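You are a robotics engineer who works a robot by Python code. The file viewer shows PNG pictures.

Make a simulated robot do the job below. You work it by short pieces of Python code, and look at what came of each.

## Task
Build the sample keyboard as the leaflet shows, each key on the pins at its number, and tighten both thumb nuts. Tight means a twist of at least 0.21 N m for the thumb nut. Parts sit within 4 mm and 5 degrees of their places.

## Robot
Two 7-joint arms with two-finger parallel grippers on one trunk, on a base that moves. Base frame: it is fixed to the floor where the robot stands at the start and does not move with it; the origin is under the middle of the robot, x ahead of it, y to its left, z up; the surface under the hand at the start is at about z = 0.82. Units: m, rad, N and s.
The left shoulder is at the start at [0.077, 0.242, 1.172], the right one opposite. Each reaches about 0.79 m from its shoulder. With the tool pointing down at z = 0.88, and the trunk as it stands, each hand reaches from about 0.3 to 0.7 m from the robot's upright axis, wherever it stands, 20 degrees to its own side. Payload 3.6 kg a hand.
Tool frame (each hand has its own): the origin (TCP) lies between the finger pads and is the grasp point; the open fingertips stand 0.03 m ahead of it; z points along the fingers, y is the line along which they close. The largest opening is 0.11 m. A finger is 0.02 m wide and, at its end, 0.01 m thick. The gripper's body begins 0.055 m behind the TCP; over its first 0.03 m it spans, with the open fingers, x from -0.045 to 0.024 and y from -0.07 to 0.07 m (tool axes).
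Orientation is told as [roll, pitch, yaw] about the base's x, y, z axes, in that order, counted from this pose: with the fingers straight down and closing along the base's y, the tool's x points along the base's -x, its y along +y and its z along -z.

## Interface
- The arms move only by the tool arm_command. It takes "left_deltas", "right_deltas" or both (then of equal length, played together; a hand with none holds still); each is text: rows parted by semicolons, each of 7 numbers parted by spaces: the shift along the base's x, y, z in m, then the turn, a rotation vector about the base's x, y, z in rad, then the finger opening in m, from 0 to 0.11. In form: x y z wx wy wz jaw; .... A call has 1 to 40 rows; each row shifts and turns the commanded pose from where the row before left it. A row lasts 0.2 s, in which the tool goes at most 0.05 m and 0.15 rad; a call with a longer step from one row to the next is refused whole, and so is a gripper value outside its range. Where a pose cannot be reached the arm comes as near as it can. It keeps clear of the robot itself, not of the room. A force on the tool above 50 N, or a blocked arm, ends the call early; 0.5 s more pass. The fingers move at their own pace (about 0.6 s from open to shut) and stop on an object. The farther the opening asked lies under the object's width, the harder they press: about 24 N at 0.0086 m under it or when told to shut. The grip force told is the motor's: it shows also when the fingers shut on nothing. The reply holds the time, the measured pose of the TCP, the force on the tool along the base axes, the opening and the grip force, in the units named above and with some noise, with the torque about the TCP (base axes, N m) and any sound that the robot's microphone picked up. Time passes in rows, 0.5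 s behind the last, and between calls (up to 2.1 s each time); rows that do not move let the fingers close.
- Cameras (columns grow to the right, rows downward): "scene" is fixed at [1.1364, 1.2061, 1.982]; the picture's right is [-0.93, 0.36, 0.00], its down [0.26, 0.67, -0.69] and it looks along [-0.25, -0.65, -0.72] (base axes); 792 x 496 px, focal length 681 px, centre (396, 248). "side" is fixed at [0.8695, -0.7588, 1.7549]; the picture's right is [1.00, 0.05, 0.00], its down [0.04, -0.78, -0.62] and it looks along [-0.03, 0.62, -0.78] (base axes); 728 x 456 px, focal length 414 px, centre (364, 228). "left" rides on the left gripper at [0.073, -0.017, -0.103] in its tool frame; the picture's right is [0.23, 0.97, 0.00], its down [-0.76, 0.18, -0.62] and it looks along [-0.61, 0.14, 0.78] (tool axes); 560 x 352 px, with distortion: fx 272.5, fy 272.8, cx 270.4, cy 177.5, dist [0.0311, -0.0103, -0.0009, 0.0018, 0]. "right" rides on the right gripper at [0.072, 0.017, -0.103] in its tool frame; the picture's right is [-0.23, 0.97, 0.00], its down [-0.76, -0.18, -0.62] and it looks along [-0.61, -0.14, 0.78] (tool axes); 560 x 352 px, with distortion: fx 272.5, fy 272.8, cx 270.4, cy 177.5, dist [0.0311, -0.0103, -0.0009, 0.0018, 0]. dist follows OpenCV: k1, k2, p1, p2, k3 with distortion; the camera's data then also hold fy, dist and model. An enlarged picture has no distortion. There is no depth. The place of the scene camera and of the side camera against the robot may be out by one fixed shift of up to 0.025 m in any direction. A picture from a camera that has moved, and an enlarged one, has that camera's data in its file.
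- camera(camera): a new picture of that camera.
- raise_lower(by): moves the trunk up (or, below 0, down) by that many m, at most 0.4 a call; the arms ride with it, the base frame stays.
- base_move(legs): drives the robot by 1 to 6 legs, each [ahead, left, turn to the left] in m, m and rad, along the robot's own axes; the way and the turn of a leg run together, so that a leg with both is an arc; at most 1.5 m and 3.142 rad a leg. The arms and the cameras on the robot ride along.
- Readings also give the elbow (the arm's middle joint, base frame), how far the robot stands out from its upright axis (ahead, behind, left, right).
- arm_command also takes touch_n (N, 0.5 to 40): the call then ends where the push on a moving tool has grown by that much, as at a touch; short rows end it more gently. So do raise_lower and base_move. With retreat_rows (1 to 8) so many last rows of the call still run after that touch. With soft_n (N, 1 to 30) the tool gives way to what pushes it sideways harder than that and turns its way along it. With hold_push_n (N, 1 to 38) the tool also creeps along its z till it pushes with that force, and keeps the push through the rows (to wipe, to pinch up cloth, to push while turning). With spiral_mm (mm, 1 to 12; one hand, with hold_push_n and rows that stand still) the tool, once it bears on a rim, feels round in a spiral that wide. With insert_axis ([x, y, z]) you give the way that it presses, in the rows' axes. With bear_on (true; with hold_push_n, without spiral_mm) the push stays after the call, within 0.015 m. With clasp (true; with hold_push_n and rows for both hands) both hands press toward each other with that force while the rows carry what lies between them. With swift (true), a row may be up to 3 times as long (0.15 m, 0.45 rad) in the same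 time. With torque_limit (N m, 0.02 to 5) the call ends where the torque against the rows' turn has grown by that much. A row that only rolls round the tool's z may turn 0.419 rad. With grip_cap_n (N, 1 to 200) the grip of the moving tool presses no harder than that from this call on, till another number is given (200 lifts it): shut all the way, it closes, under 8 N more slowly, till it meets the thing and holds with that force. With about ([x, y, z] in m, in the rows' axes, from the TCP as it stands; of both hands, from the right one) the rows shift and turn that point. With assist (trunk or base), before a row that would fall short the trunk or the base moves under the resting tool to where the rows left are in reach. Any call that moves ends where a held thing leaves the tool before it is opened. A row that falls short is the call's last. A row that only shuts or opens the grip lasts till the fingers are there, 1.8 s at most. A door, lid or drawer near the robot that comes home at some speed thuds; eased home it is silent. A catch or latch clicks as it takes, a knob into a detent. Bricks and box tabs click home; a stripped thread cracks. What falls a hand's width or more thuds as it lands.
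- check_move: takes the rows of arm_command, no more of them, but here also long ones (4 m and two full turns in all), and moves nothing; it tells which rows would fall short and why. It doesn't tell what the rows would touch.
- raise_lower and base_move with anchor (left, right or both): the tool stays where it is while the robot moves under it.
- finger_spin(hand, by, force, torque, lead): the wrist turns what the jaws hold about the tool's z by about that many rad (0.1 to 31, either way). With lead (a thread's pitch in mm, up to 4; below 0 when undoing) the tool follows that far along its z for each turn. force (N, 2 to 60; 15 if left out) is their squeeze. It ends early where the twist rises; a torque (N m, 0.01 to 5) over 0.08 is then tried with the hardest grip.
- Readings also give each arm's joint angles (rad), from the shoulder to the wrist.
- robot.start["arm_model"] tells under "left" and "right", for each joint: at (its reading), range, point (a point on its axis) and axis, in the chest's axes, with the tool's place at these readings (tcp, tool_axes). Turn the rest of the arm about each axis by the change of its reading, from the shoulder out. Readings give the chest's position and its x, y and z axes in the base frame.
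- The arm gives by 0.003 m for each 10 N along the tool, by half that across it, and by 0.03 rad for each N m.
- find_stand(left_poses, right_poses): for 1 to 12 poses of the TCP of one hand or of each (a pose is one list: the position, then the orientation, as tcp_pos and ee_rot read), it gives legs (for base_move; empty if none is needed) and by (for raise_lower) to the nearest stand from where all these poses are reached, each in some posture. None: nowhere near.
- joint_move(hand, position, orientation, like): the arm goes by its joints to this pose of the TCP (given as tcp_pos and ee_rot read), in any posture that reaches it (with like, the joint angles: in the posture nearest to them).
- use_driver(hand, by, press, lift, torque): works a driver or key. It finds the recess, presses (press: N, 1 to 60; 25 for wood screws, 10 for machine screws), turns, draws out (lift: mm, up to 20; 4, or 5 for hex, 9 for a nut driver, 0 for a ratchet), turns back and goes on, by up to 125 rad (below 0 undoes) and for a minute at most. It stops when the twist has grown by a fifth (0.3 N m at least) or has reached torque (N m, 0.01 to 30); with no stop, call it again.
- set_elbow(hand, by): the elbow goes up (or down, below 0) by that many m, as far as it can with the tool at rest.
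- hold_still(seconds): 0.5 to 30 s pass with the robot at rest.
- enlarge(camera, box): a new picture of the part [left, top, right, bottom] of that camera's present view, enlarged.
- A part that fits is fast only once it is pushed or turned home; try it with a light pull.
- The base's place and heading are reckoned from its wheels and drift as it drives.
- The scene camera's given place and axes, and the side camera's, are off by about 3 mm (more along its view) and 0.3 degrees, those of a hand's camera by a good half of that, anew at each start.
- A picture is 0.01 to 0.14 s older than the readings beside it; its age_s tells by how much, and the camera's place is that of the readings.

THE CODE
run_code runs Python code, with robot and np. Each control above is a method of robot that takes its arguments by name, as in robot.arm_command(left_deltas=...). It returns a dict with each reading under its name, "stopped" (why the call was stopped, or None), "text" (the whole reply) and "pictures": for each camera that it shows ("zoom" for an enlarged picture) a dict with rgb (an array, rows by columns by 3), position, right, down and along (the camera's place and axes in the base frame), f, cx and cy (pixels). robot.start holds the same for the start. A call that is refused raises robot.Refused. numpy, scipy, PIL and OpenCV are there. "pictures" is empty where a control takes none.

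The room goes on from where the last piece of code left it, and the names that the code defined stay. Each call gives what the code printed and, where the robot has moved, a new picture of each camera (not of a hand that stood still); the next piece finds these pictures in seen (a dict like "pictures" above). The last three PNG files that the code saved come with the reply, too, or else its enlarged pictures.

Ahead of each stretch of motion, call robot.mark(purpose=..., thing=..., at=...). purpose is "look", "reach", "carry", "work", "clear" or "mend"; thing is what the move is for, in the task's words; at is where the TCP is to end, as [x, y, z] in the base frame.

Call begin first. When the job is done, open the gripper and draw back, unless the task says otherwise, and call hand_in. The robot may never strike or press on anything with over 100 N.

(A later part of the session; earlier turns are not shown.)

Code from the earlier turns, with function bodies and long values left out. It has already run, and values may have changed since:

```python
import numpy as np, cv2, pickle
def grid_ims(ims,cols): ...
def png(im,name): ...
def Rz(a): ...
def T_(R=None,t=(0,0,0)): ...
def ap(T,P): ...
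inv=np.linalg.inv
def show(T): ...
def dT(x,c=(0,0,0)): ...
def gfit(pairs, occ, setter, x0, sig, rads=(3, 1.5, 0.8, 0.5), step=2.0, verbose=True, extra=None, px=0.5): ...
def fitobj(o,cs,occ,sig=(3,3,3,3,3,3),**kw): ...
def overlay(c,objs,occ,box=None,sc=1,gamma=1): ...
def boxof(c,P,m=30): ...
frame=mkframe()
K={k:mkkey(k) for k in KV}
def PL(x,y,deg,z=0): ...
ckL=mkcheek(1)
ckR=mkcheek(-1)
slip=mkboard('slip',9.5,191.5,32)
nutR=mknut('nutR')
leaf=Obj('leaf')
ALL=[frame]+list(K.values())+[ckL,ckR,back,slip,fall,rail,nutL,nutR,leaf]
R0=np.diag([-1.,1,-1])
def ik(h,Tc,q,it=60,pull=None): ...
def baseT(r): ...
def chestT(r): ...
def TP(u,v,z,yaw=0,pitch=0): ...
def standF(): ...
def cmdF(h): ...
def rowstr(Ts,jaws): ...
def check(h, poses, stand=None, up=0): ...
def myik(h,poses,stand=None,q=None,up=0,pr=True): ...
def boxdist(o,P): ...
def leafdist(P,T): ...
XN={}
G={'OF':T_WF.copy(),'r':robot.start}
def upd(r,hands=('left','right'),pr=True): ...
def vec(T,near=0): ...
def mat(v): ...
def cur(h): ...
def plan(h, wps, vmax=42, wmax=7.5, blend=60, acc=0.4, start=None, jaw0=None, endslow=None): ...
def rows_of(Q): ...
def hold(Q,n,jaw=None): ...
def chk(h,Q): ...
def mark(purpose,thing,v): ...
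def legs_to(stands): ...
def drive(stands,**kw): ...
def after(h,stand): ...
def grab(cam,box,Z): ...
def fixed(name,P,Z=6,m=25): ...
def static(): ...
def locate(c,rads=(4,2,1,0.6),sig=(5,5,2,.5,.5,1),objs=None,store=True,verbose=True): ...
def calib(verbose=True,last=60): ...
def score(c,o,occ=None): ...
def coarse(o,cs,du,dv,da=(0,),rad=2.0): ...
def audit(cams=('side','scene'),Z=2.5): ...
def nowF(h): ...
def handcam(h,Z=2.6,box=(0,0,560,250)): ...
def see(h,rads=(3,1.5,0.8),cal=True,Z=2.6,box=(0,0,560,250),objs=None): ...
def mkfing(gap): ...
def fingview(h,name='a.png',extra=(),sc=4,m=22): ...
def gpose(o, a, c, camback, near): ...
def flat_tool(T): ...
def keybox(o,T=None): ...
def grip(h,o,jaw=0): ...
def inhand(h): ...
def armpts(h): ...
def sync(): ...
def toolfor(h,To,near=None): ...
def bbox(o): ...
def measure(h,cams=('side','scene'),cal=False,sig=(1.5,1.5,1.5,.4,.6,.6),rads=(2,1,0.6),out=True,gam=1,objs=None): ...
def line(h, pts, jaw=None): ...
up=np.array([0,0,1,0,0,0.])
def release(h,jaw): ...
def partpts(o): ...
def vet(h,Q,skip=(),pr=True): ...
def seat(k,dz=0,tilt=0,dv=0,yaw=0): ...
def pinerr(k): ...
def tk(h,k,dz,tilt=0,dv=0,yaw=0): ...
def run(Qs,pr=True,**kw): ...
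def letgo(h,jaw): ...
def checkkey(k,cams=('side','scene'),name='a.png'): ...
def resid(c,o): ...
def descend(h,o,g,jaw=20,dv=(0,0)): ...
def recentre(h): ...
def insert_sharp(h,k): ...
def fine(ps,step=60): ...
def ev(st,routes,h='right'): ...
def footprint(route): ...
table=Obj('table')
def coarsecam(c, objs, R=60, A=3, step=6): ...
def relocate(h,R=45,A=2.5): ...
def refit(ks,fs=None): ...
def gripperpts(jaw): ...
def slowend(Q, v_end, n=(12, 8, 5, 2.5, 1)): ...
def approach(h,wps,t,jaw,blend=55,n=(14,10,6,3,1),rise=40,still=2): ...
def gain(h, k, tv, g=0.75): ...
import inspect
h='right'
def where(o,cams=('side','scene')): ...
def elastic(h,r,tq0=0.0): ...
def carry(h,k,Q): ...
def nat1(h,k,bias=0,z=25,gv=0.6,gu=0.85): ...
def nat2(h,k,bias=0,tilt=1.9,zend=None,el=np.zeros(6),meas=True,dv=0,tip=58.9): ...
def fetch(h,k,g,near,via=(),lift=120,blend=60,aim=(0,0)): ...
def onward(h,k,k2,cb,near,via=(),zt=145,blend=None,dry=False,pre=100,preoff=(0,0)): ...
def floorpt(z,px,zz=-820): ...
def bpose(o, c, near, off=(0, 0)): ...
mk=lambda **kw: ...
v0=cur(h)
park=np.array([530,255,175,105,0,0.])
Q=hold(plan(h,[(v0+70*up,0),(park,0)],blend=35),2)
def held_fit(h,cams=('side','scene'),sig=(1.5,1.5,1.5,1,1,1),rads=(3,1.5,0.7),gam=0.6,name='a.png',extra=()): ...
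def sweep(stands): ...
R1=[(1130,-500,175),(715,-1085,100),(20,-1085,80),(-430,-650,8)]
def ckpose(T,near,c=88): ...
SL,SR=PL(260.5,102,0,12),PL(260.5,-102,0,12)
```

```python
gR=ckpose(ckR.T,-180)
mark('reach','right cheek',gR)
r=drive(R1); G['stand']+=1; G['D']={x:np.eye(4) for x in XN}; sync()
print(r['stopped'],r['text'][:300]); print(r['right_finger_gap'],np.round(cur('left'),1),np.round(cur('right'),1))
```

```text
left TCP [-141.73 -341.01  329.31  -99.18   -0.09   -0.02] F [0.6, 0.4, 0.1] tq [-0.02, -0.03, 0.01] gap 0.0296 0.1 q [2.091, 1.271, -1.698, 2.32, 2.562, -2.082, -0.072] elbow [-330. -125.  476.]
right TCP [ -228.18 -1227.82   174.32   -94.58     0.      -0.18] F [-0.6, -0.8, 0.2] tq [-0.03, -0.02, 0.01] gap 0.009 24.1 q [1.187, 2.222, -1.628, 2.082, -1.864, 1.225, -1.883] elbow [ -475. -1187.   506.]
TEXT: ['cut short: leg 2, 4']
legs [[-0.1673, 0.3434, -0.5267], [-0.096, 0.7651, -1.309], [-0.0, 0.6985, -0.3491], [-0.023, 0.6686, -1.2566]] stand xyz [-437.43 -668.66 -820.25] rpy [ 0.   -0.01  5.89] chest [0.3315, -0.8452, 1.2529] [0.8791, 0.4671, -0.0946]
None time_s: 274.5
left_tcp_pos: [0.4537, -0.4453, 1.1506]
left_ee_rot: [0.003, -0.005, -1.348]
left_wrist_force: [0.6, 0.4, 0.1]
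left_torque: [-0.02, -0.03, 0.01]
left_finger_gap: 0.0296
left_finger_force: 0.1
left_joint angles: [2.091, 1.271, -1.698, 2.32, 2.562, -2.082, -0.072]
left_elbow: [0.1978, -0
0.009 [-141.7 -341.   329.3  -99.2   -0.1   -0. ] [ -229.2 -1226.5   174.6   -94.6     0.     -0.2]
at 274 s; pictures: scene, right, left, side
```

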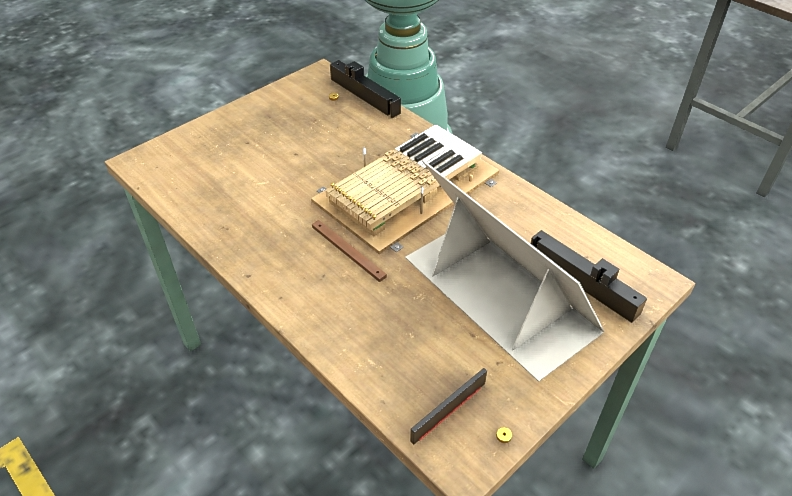

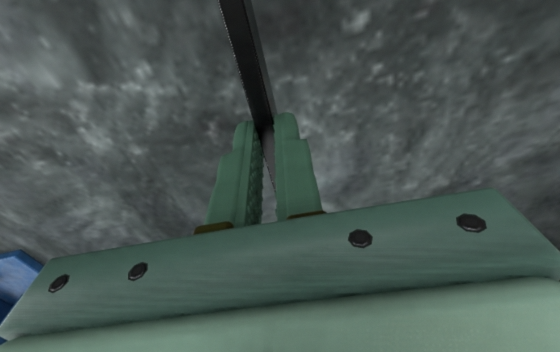

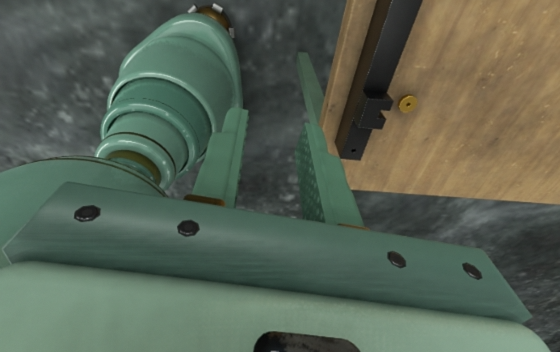

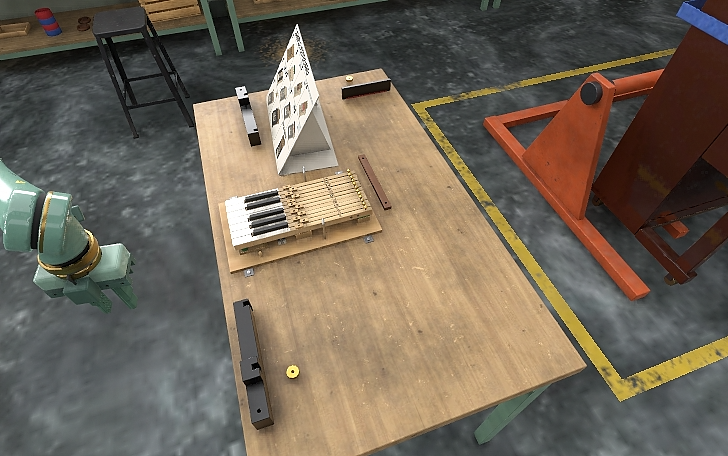

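```python
h='left'
cs=audit(); print()
for o in (ckR,ckL):
    fs=[fixed(n,bbox(o)) for n in ('side','scene')]
    x,sd,info=fitobj(o,fs,ALL,sig=(2,2,0.05,1.5,0.02,0.02),rads=(2,1,0.6),verbose=False); print(o.name,show(o.T),info)
    if o is ckR: png(grid_ims([overlay(c,[o],ALL,boxof(c,bbox(o),60),1.3,0.6) for c in fs],2),'a.png')
OF0=G['OF'].copy()
c=relocate(h); png(overlay(c,[ckR,table,nutR],ALL),'b.png'); print(np.round(cur(h),1))
fingview(h,name='c.png')
```

```text
frame ['469/482 0.20', '361/376 0.33']; k1 ['202/203 0.21', '226/229 0.30']; k2 ['184/184 0.32', '171/171 0.31']; k3 ['219/219 0.34', '185/186 0.20']; k4 ['170/170 0.29', '176/177 0.25']; k5 ['232/234 0.43', '208/210 0.37']; k6 ['222/222 0.39', '230/231 0.36']; k7 ['159/161 0.35', '146/147 0.22']; k8 ['171/174 0.54', '161/168 0.61']; k9 ['148/150 0.52', '147/147 0.33']; k10 ['219/220 0.38', '185/191 0.55']; k11 ['183/183 0.44', '166/167 0.24']; k12 ['255/255 0.14', '199/199 0.13']; ckL ['210/311 0.37', '235/235 0.23']; ckR ['298/304 0.29', '197/202 0.32']; back ['13/13 0.05', '15/15 0.31']; slip []; fall ['98/164 0.57', '164/164 0.17']; rail ['202/202 0.18', '152/202 0.13']; nutL ['32/32 0.22', '32/32 0.15']; nutR ['32/32 0.12', '32/32 0.53']; 
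ckR xyz [  14.97 -499.84    0.03] rpy [  0.36   0.01 -90.71] [('side', 'ckR', '422/443', 0.05), ('scene', 'ckR', '301/339', 0.28)]
ckL xyz [151.05 616.67  -0.01] rpy [ 0.1   0.   89.99] [('side', 'ckL', '328/453', 0.31), ('scene', 'ckL', '312/342', 0.12)]
coarse [9.  6.  2.8] 2643 median 971 next [(2063, [-15.0, 6.0, 2.8])]
[-136.8 -341.9  329.3  -97.6   -0.1   -0. ]
at 274 s; pictures: a.png, b.png
```

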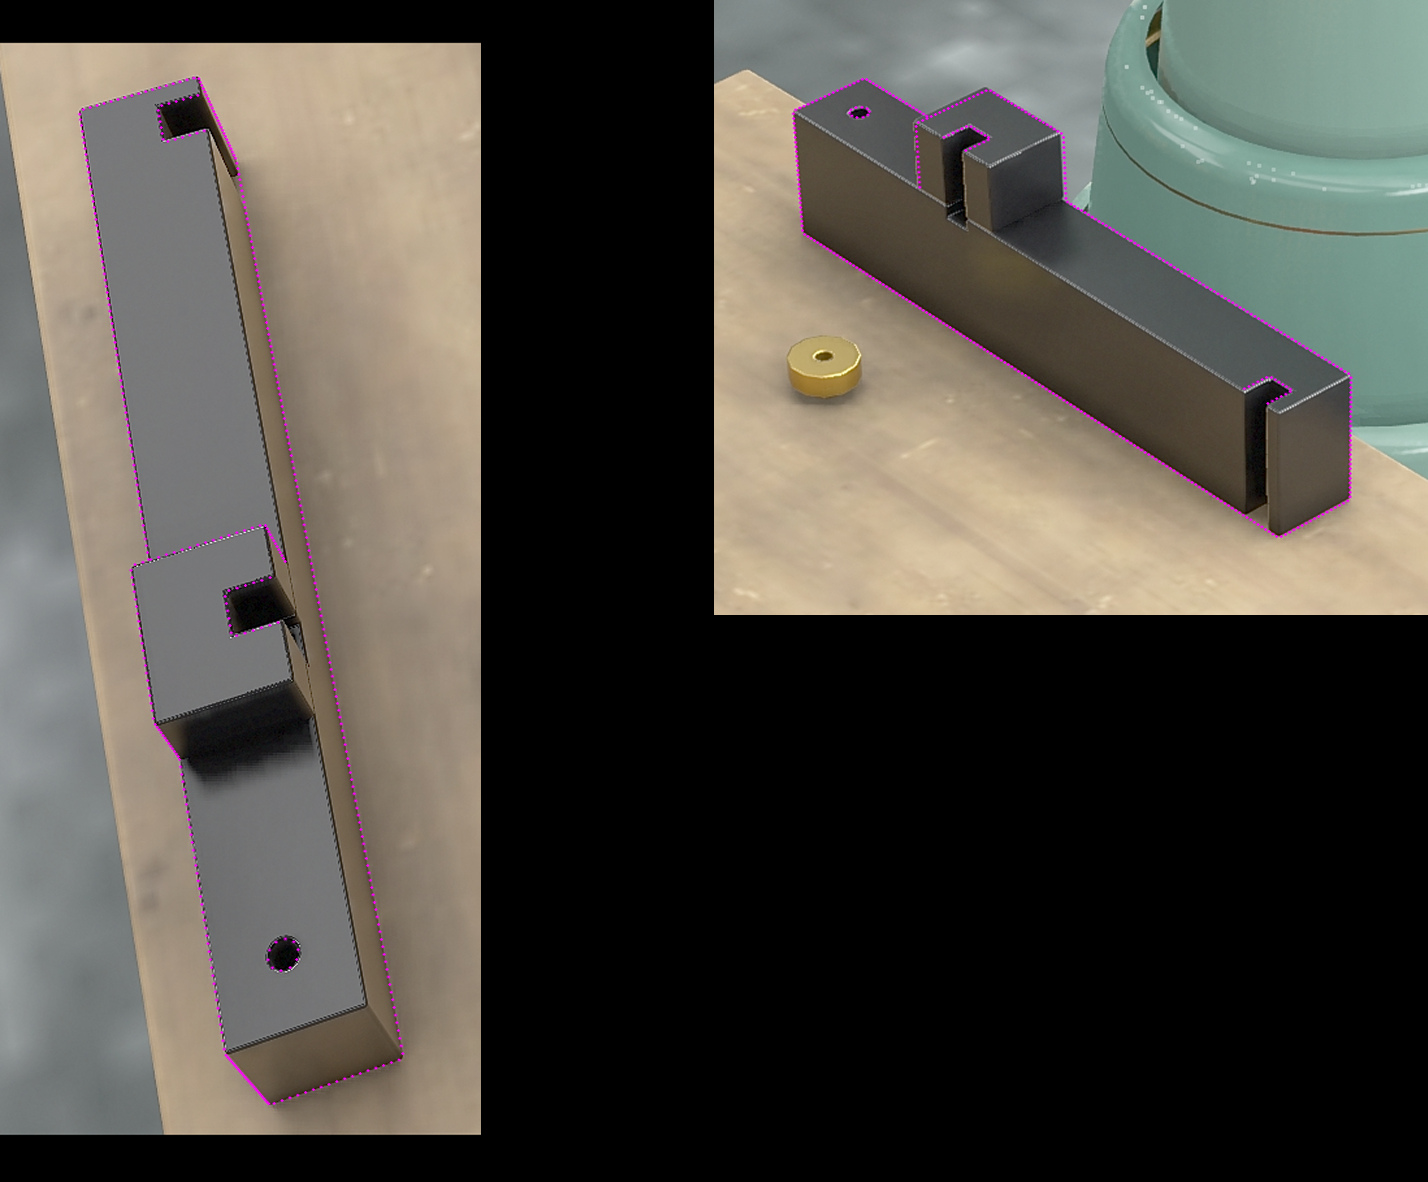

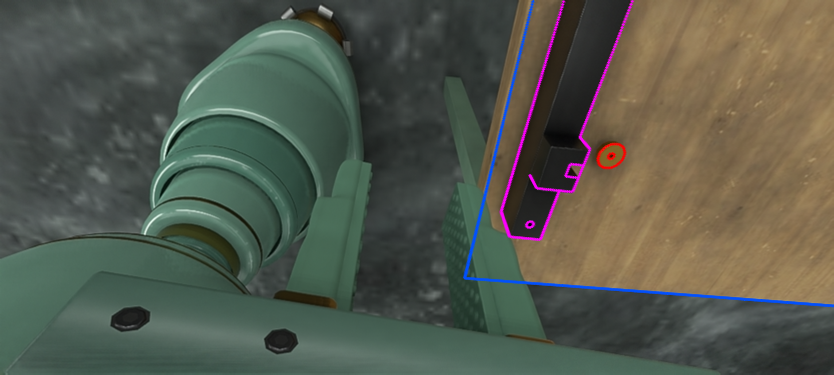

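```python
c=see(h,rads=(4,2,1,0.7),objs=None)
gR=ckpose(ckR.T,-180); print(np.round(gR,1),np.round(cur(h),1),show(standF()))
Q=hold(plan(h,[(gR+115*up,64),(gR+52*up,64)],blend=45),2); vet(h,Q)
assert 'every row is in reach' in chk(h,Q)
mark('reach','right cheek',gR); r=run({h:Q})
c=see(h,rads=(4,2,1,0.7)); print(resid(c,ckR),np.round(cur(h)-gR,2)); png(overlay(c,[ckR,nutR,table],ALL,gamma=0.7),'b.png'); fingview(h,extra=[ckR])
```

```text
left shift [-0.59  2.1   1.17 -0.35 -0.34 -0.62] sd [0.5  0.69 0.88 0.37 0.42 0.18] [('ckR', '300/323', 0.04)]
X left [ 0.49 -1.   -1.    0.1  -0.11  0.1 ] right [-1.06  0.64  3.41 -0.24  0.15  0.08] OF xyz [460.68 -81.45 819.95] rpy [ 0.01  0.   20.69]
   left 6 [-0.   -0.   -0.8   0.32  0.35  0.  ]
left seen at [-136.64 -339.84  330.43  -97.9    -0.14   -0.03] reported [-136.64 -339.7   329.66  -97.92   -0.11   -0.01]
[  15.4 -420.8   88.  -180.7    0.     0. ] [-136.6 -339.8  330.4  -97.9   -0.1   -0. ] xyz [-425.15 -674.11 -819.79] rpy [-0.01  0.    7.16]
arm-leaf 639 636 629 619 611 605 601 599 599 597 591 585 580 573 569 568 568 568
grip-obj 249ckR 245ckR 234ckR 218ckR 201ckR 185ckR 170ckR 157ckR 144ckR 133ckR 122ckR 111ckR 98ckR 64ckR 39ckR 30ckR 30ckR 30ckR
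every row is in reach j7 [-0.06 -1.69] j4 [1.75 2.32]
TEXT: ["left joints allow a turn about the tool's z of: [1.396, -5.061]"]
left rows 17 read-cmd [ 0.94 -1.54  1.69  0.16  0.16  0.11] F [0.31, -0.19, -0.04] tq [0.01, -0.02, 0.02] gap 0.0635 q [1.349, 0.717, -1.466, 1.744, 1.897, -1.831, -1.681] elbow [-185. -217.  357.]
left shift [ 0.92 -1.93  1.24 -0.26 -0.46  0.18] sd [0.13 0.16 0.39 0.23 0.24 0.1 ] [('ckR', '321/339', 0.02)]
X left [ 0.5  -1.   -1.01  0.1  -0.11  0.1 ] right [-1.06  0.64  3.41 -0.24  0.15  0.08] OF xyz [460.96 -80.72 819.8 ] rpy [ 0.03  0.01 20.61]
   left 6 [-0.02  0.07 -0.11  0.29  0.47 -0.08]
left seen at [  16.44 -422.58  141.78 -180.5     0.16    0.08] reported [  16.3  -422.7   141.15 -180.5     0.17    0.12]
(332, 337, 0.05) [ 1.04 -1.74 53.74  0.21  0.16  0.08]
at 278 s; pictures: scene, left, side, b.png, a.png
```

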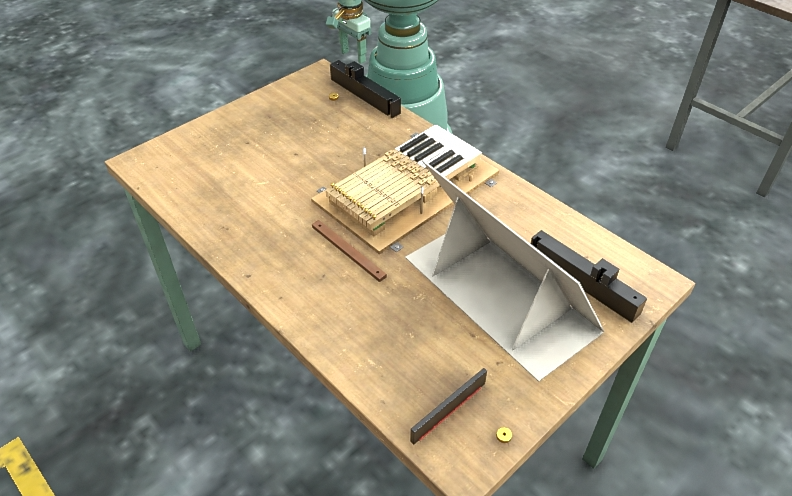

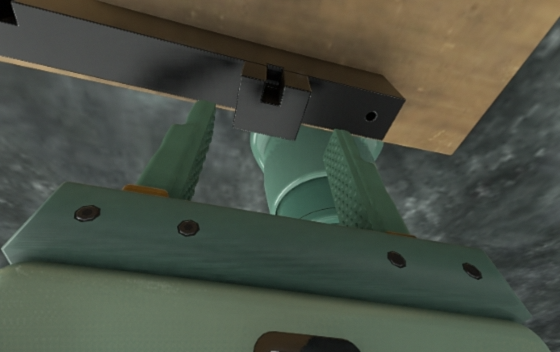

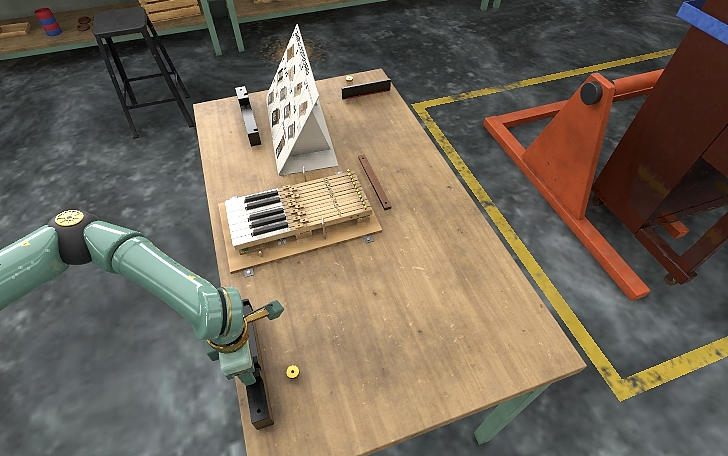

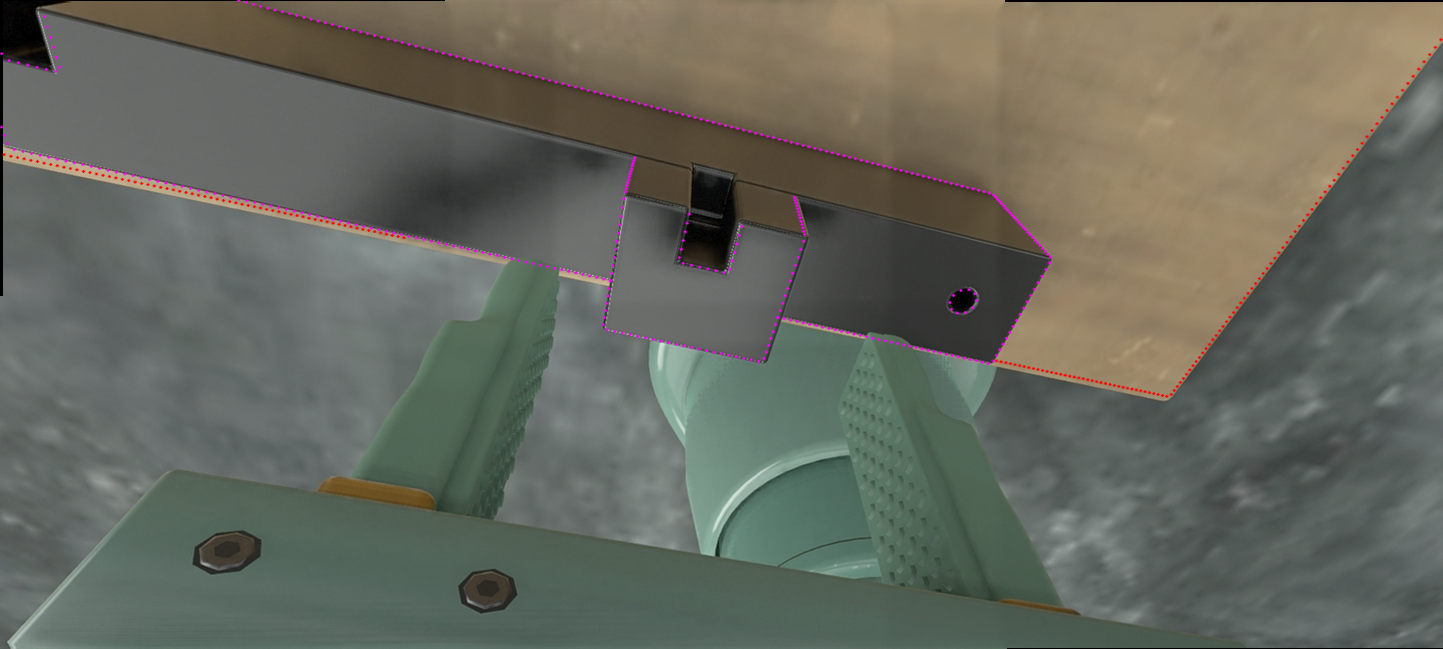

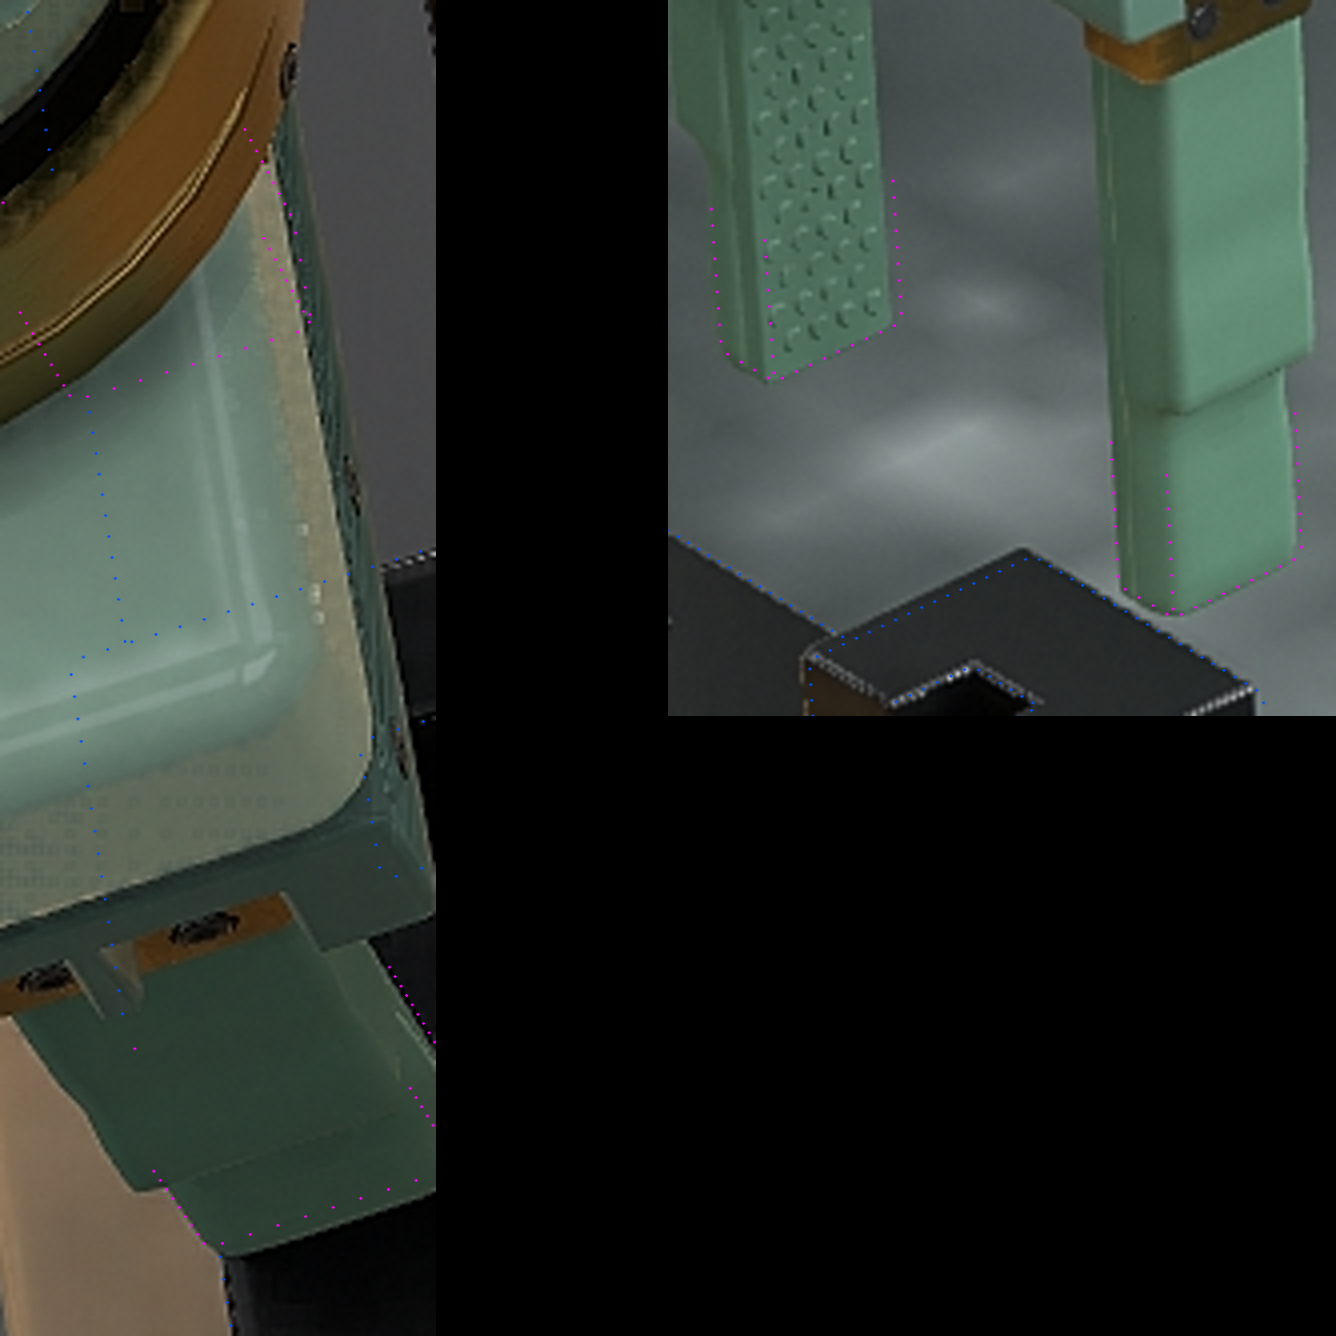

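```python
ckR.T=PL(14.85,-499.9,-90.71); ckL.T=PL(151.05,616.6,89.99); gR=ckpose(ckR.T,-180,88.5)
def down(h,g,jaw,gain=0.6,n=(1,2,2)):
    v=cur(h); d=v[2]-g[2]; e=(v-g)*(1-gain); e[2]=0; e[3:]*=0.5; gg=g+e
    return run({h:hold(line(h,[(gg+0.72*d*up,n[0]),(gg+0.25*d*up,n[1]),(gg,n[2])],jaw),1)})
r=down(h,gR,62); c=see(h,cal=False); print(resid(c,ckR),np.round(cur(h)-gR,2))
assert np.abs((cur(h)-gR)[:3]).max()<2.5
r=grip(h,ckR,0); print(r['text'][:0]); 
c=handcam(h); png(overlay(c,[ckR],ALL,gamma=0.7),'b.png'); print(resid(c,ckR))
```

```text
TEXT: ["left joints allow a turn about the tool's z of: [1.222, -4.887]"]
left rows 6 read-cmd [-0.93  0.88 -0.93 -0.42 -0.1  -0.07] F [-0.4, 0.0, 0.4] tq [0.04, -0.02, 0.0] gap 0.0616 q [1.232, 0.693, -1.464, 1.672, 1.751, -1.723, -1.775] elbow [-190. -223.  326.]
left shift [-0.5   0.79 -1.37  0.01  0.02  0.19] sd [0.09 0.11 0.19 0.1  0.11 0.06] [('ckR', '306/315', 0.09)]
left seen at [  15.59 -420.8    87.13 -180.98   -0.06   -0.04] reported [  14.97 -420.81   86.94 -181.08   -0.06   -0.02]
(309, 315, 0.09) [-0.24  0.11 -1.37 -0.27 -0.06 -0.04]
TEXT: ["left joints allow a turn about the tool's z of: [1.222, -4.887]"]
gap 0.0435 24.3 F [-1.0, 0.5, 0.2]

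(291, 297, 0.47)
at 280 s; pictures: scene, left, side, b.png
```

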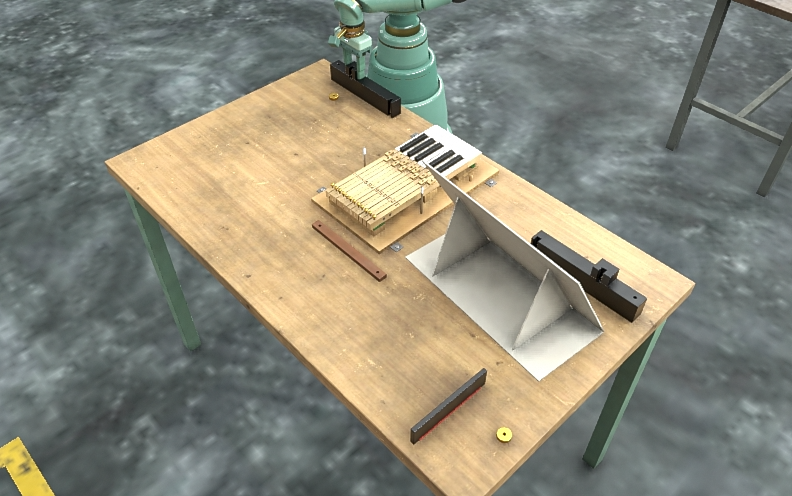

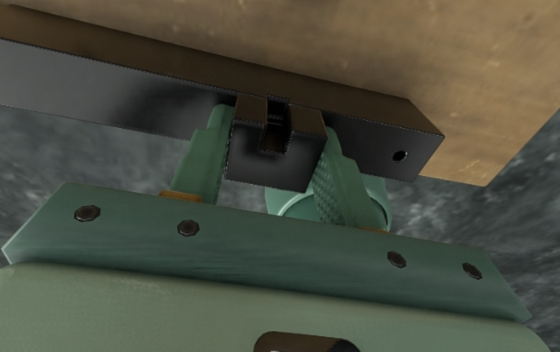

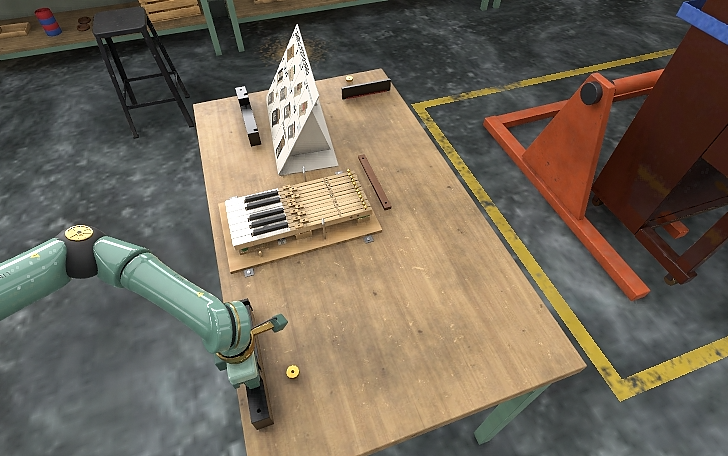

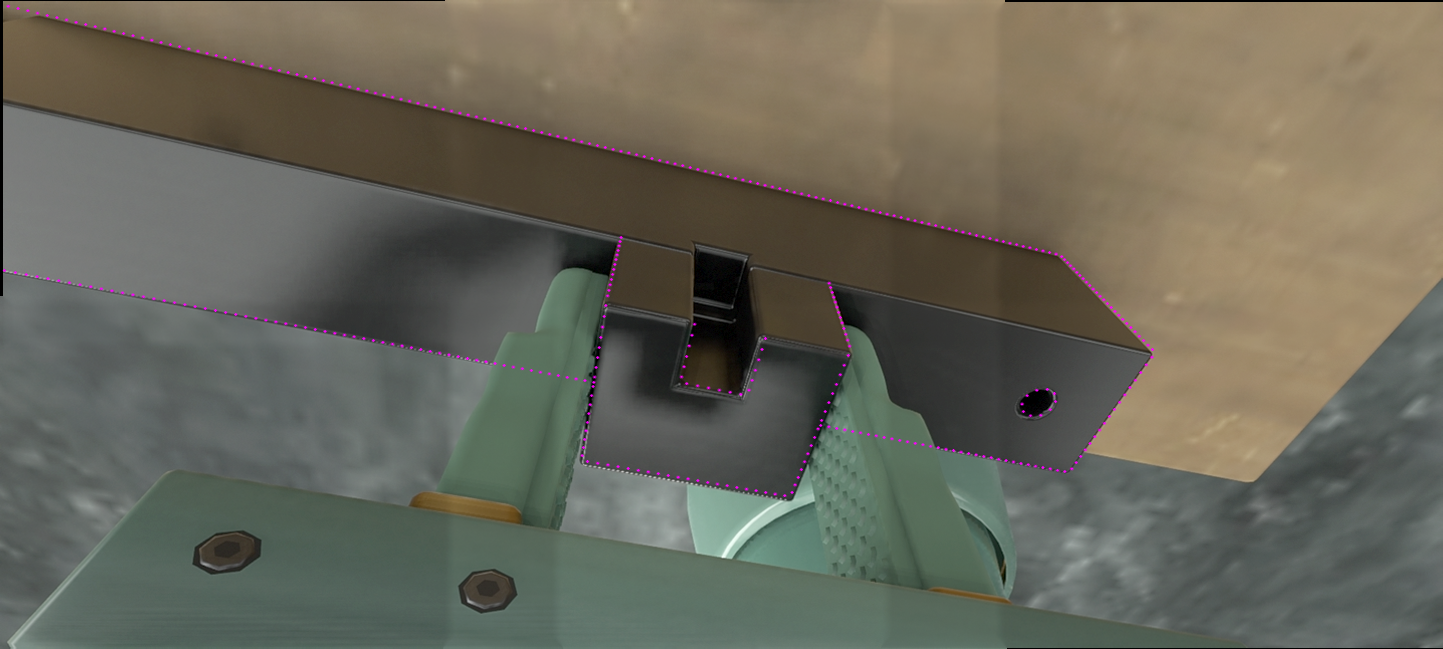

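```python
v0=cur(h); A1=(-300,-290,0)
park=vec(standF()@inv(PL(*A1,-820))@mat(np.r_[181.5,-102,213,-90,0,0,0]),-90); park[4:]=0; park[2]=213; print(np.round(park,1))
Q=hold(plan(h,[(v0+45*up,0),(park,0)],blend=22,wmax=6.5),2); vet(h,Q); print(np.round(Q[:,:4]))
assert 'every row is in reach' in chk(h,Q)
mark('carry','right cheek',np.r_[181.5,-102,100,-90,0,0]); r=run({h:Q})
c=handcam(h); png(overlay(c,[ckR],ALL,gamma=0.7),'b.png'); print(resid(c,ckR))
```

```text
[  29.3 -428.1  213.   -82.8    0.     0. ]
arm-leaf 563 564 566 568 569 570 570 571 572 573 574 576 577 578 580 581 583 584 585 586 586 586
grip-obj 71nutR 77nutR 96nutR 107nutR 110nutR 114nutR 117nutR 120nutR 124nutR 128nutR 132nutR 136nutR 141nutR 146nutR 150nutR 155nutR 160nutR 166nutR 169nutR 170nutR 170nutR 170nutR
part-leaf 463 463 465 472 481 492 505 521 537 555 574 593 612 626 631 627 617 607 602 600 600 600
part-obj 45nutR 45nutR 49nutR 56nutR 59nutR 60nutR 62nutR 63nutR 65nutR 69nutR 72nutR 77nutR 82nutR 87nutR 92nutR 97nutR 102nutR 107nutR 111nutR 112nutR 112nutR 112nutR
part-chest 272 271 269 278 288 299 302 302 297 284 266 248 230 213 198 184 171 161 156 155 155 155
every row is in reach j7 [-1.77  0.03] j4 [1.67 1.75]
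[[  16. -421.   87. -181.]
 [  16. -421.   97. -181.]
 [  16. -421.  122. -181.]
 [  16. -421.  137. -175.]
 [  17. -422.  142. -169.]
 [  18. -422.  147. -162.]
 [  19. -423.  153. -156.]
 [  20. -423.  158. -150.]
 [  21. -424.  163. -144.]
 [  22. -424.  168. -138.]
 [  23. -424.  173. -131.]
 [  23. -425.  178. -125.]
 [  24. -425.  183. -119.]
 [  25. -426.  188. -113.]
 [  26. -426.  193. -107.]
 [  27. -427.  198. -101.]
 [  28. -427.  203.  -94.]
 [  29. -428.  209.  -88.]
 [  29. -428.  212.  -84.]
 [  29. -428.  213.  -83.]
 [  29. -428.  213.  -83.]
 [  29. -428.  213.  -83.]]
TEXT: ["left joints allow a turn about the tool's z of: [3.491, -3.316]"]
left rows 21 read-cmd [ 2.02  1.72  0.84  0.43  0.14 -0.02] F [-0.25, 0.19, -2.99] tq [0.05, -0.06, 0.03] gap 0.0435 q [1.67, 0.7, -1.672, 1.735, 2.108, -1.777, 0.016] elbow [-169. -216.  430.]
(244, 251, 0.5)
at 285 s; pictures: scene, left, side, b.png
```

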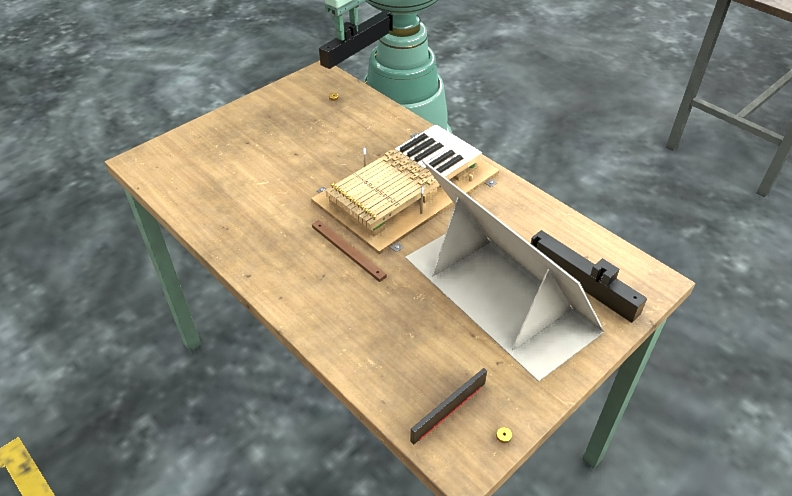

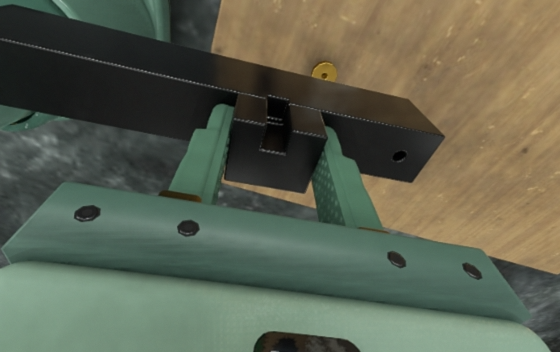

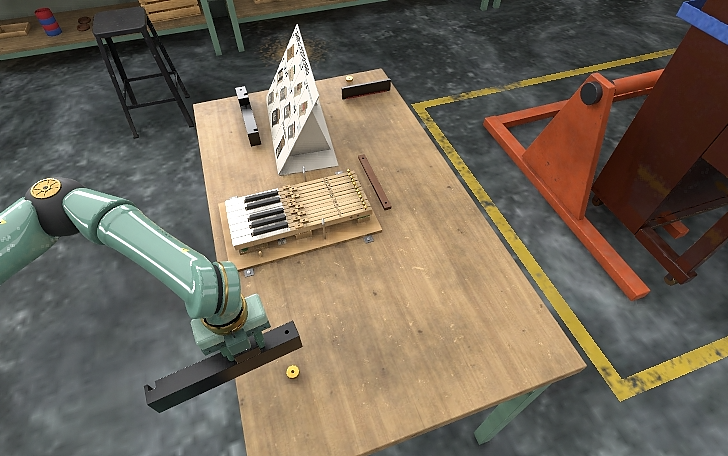

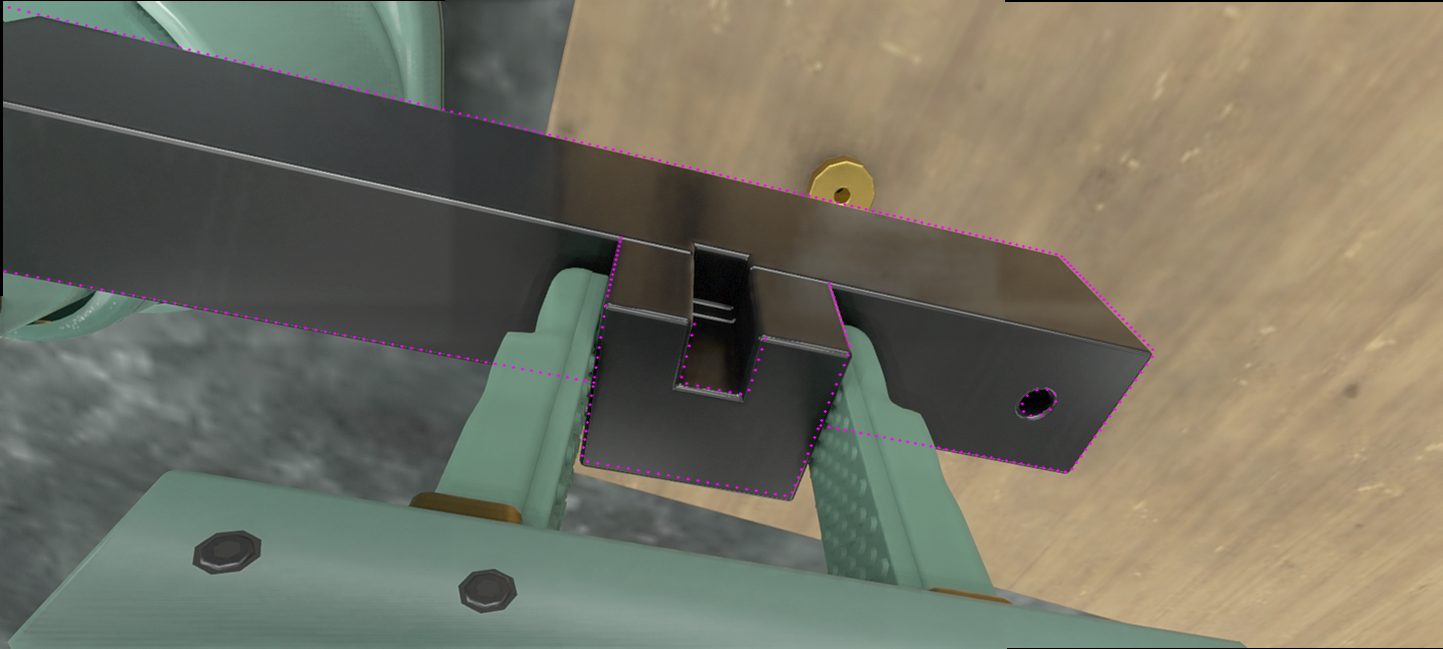

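```python
sweep([A1])
r=drive([A1]); G['stand']+=1; G['D']={x:np.eye(4) for x in XN}; sync()
c=relocate(h,R=24,A=1.5); c=see(h,rads=(4,2,1,0.7))
fs=held_fit(h,extra=[frame]); png(overlay(c,[ckR,frame]+[K[j] for j in range(1,13)],ALL,gamma=0.7),'b.png')
```

```text
leg [ 0.15  0.38 -0.13] leaf L,R [240. 871.] parts L,R [ 31. 405.] table edge 272.0 leg 403.0 u -424.0 -300.0 v -676.0 -290.0 hands [array([ 181., -101.,  213.]), array([-150., -865.,  176.])]
left TCP [182.7  -99.56 212.73 -89.74  -0.04  -0.06] F [-0.7, 0.1, -2.2] tq [0.06, -0.1, 0.0] gap 0.0435 24.3 q [1.669, 0.702, -1.672, 1.735, 2.108, -1.775, 0.017] elbow [ 10. 134. 430.]
right TCP [-151.63 -862.13  175.38 -100.67    0.17   -0.3 ] F [0.4, 0.3, -0.7] tq [0.01, 0.05, -0.03] gap 0.009 23.7 q [1.187, 2.218, -1.634, 2.08, -1.866, 1.223, -1.881] elbow [-394. -792.  509.]
legs [[0.1487, 0.3774, -0.1263]] stand xyz [-298.41 -286.04 -819.69] rpy [-0.03 -0.01 -0.21] chest [0.3142, -0.4433, 1.2544] [0.9323, 0.3494, -0.0937]
coarse [-3. 21.  1.] 8299 median 4438 next [(7930, [-15.0, 21.0, 1.0])]
left shift [ 0.51  1.12 -2.49  0.3  -0.88 -0.94] sd [0.23 0.17 0.63 0.41 0.25 0.06] [('frame', '1/14', 0.1), ('k6', '83/83', 0.13), ('k7', '17/134', 0.64), ('k8', '170/170', 0.25), ('k9', '229/229', 0.03), ('k10', '277/288', 0.23), ('k11', '4/292', 0.19), ('rail', '2/43', 0.4)]
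X left [ 0.5  -1.   -1.    0.1  -0.11  0.1 ] right [-1.06  0.64  3.4  -0.24  0.15  0.08] OF xyz [ 470.54 -100.17  820.66] rpy [-0.01  0.   20.59]
   left 7 [-0.   -0.    1.48 -0.22  0.9   0.  ]
left seen at [182.34 -76.96 210.71 -89.87   0.01  -0.06] reported [182.74 -76.86 212.25 -89.82   0.    -0.03]
[('side', 'ckR', '68/351', 0.23), ('scene', 'ckR', '23/342', 0.24)] sd [0.28 0.25 0.23 0.97 0.57 0.57]
ckR by hand xyz [261.43 -76.21 123.58] rpy [-0.03  0.    0.4 ] | fitted xyz [261.26 -76.07 119.85] rpy [-0.1   1.04 -0.66]
at 287 s; pictures: scene, right, left, side, a.png, b.png
```

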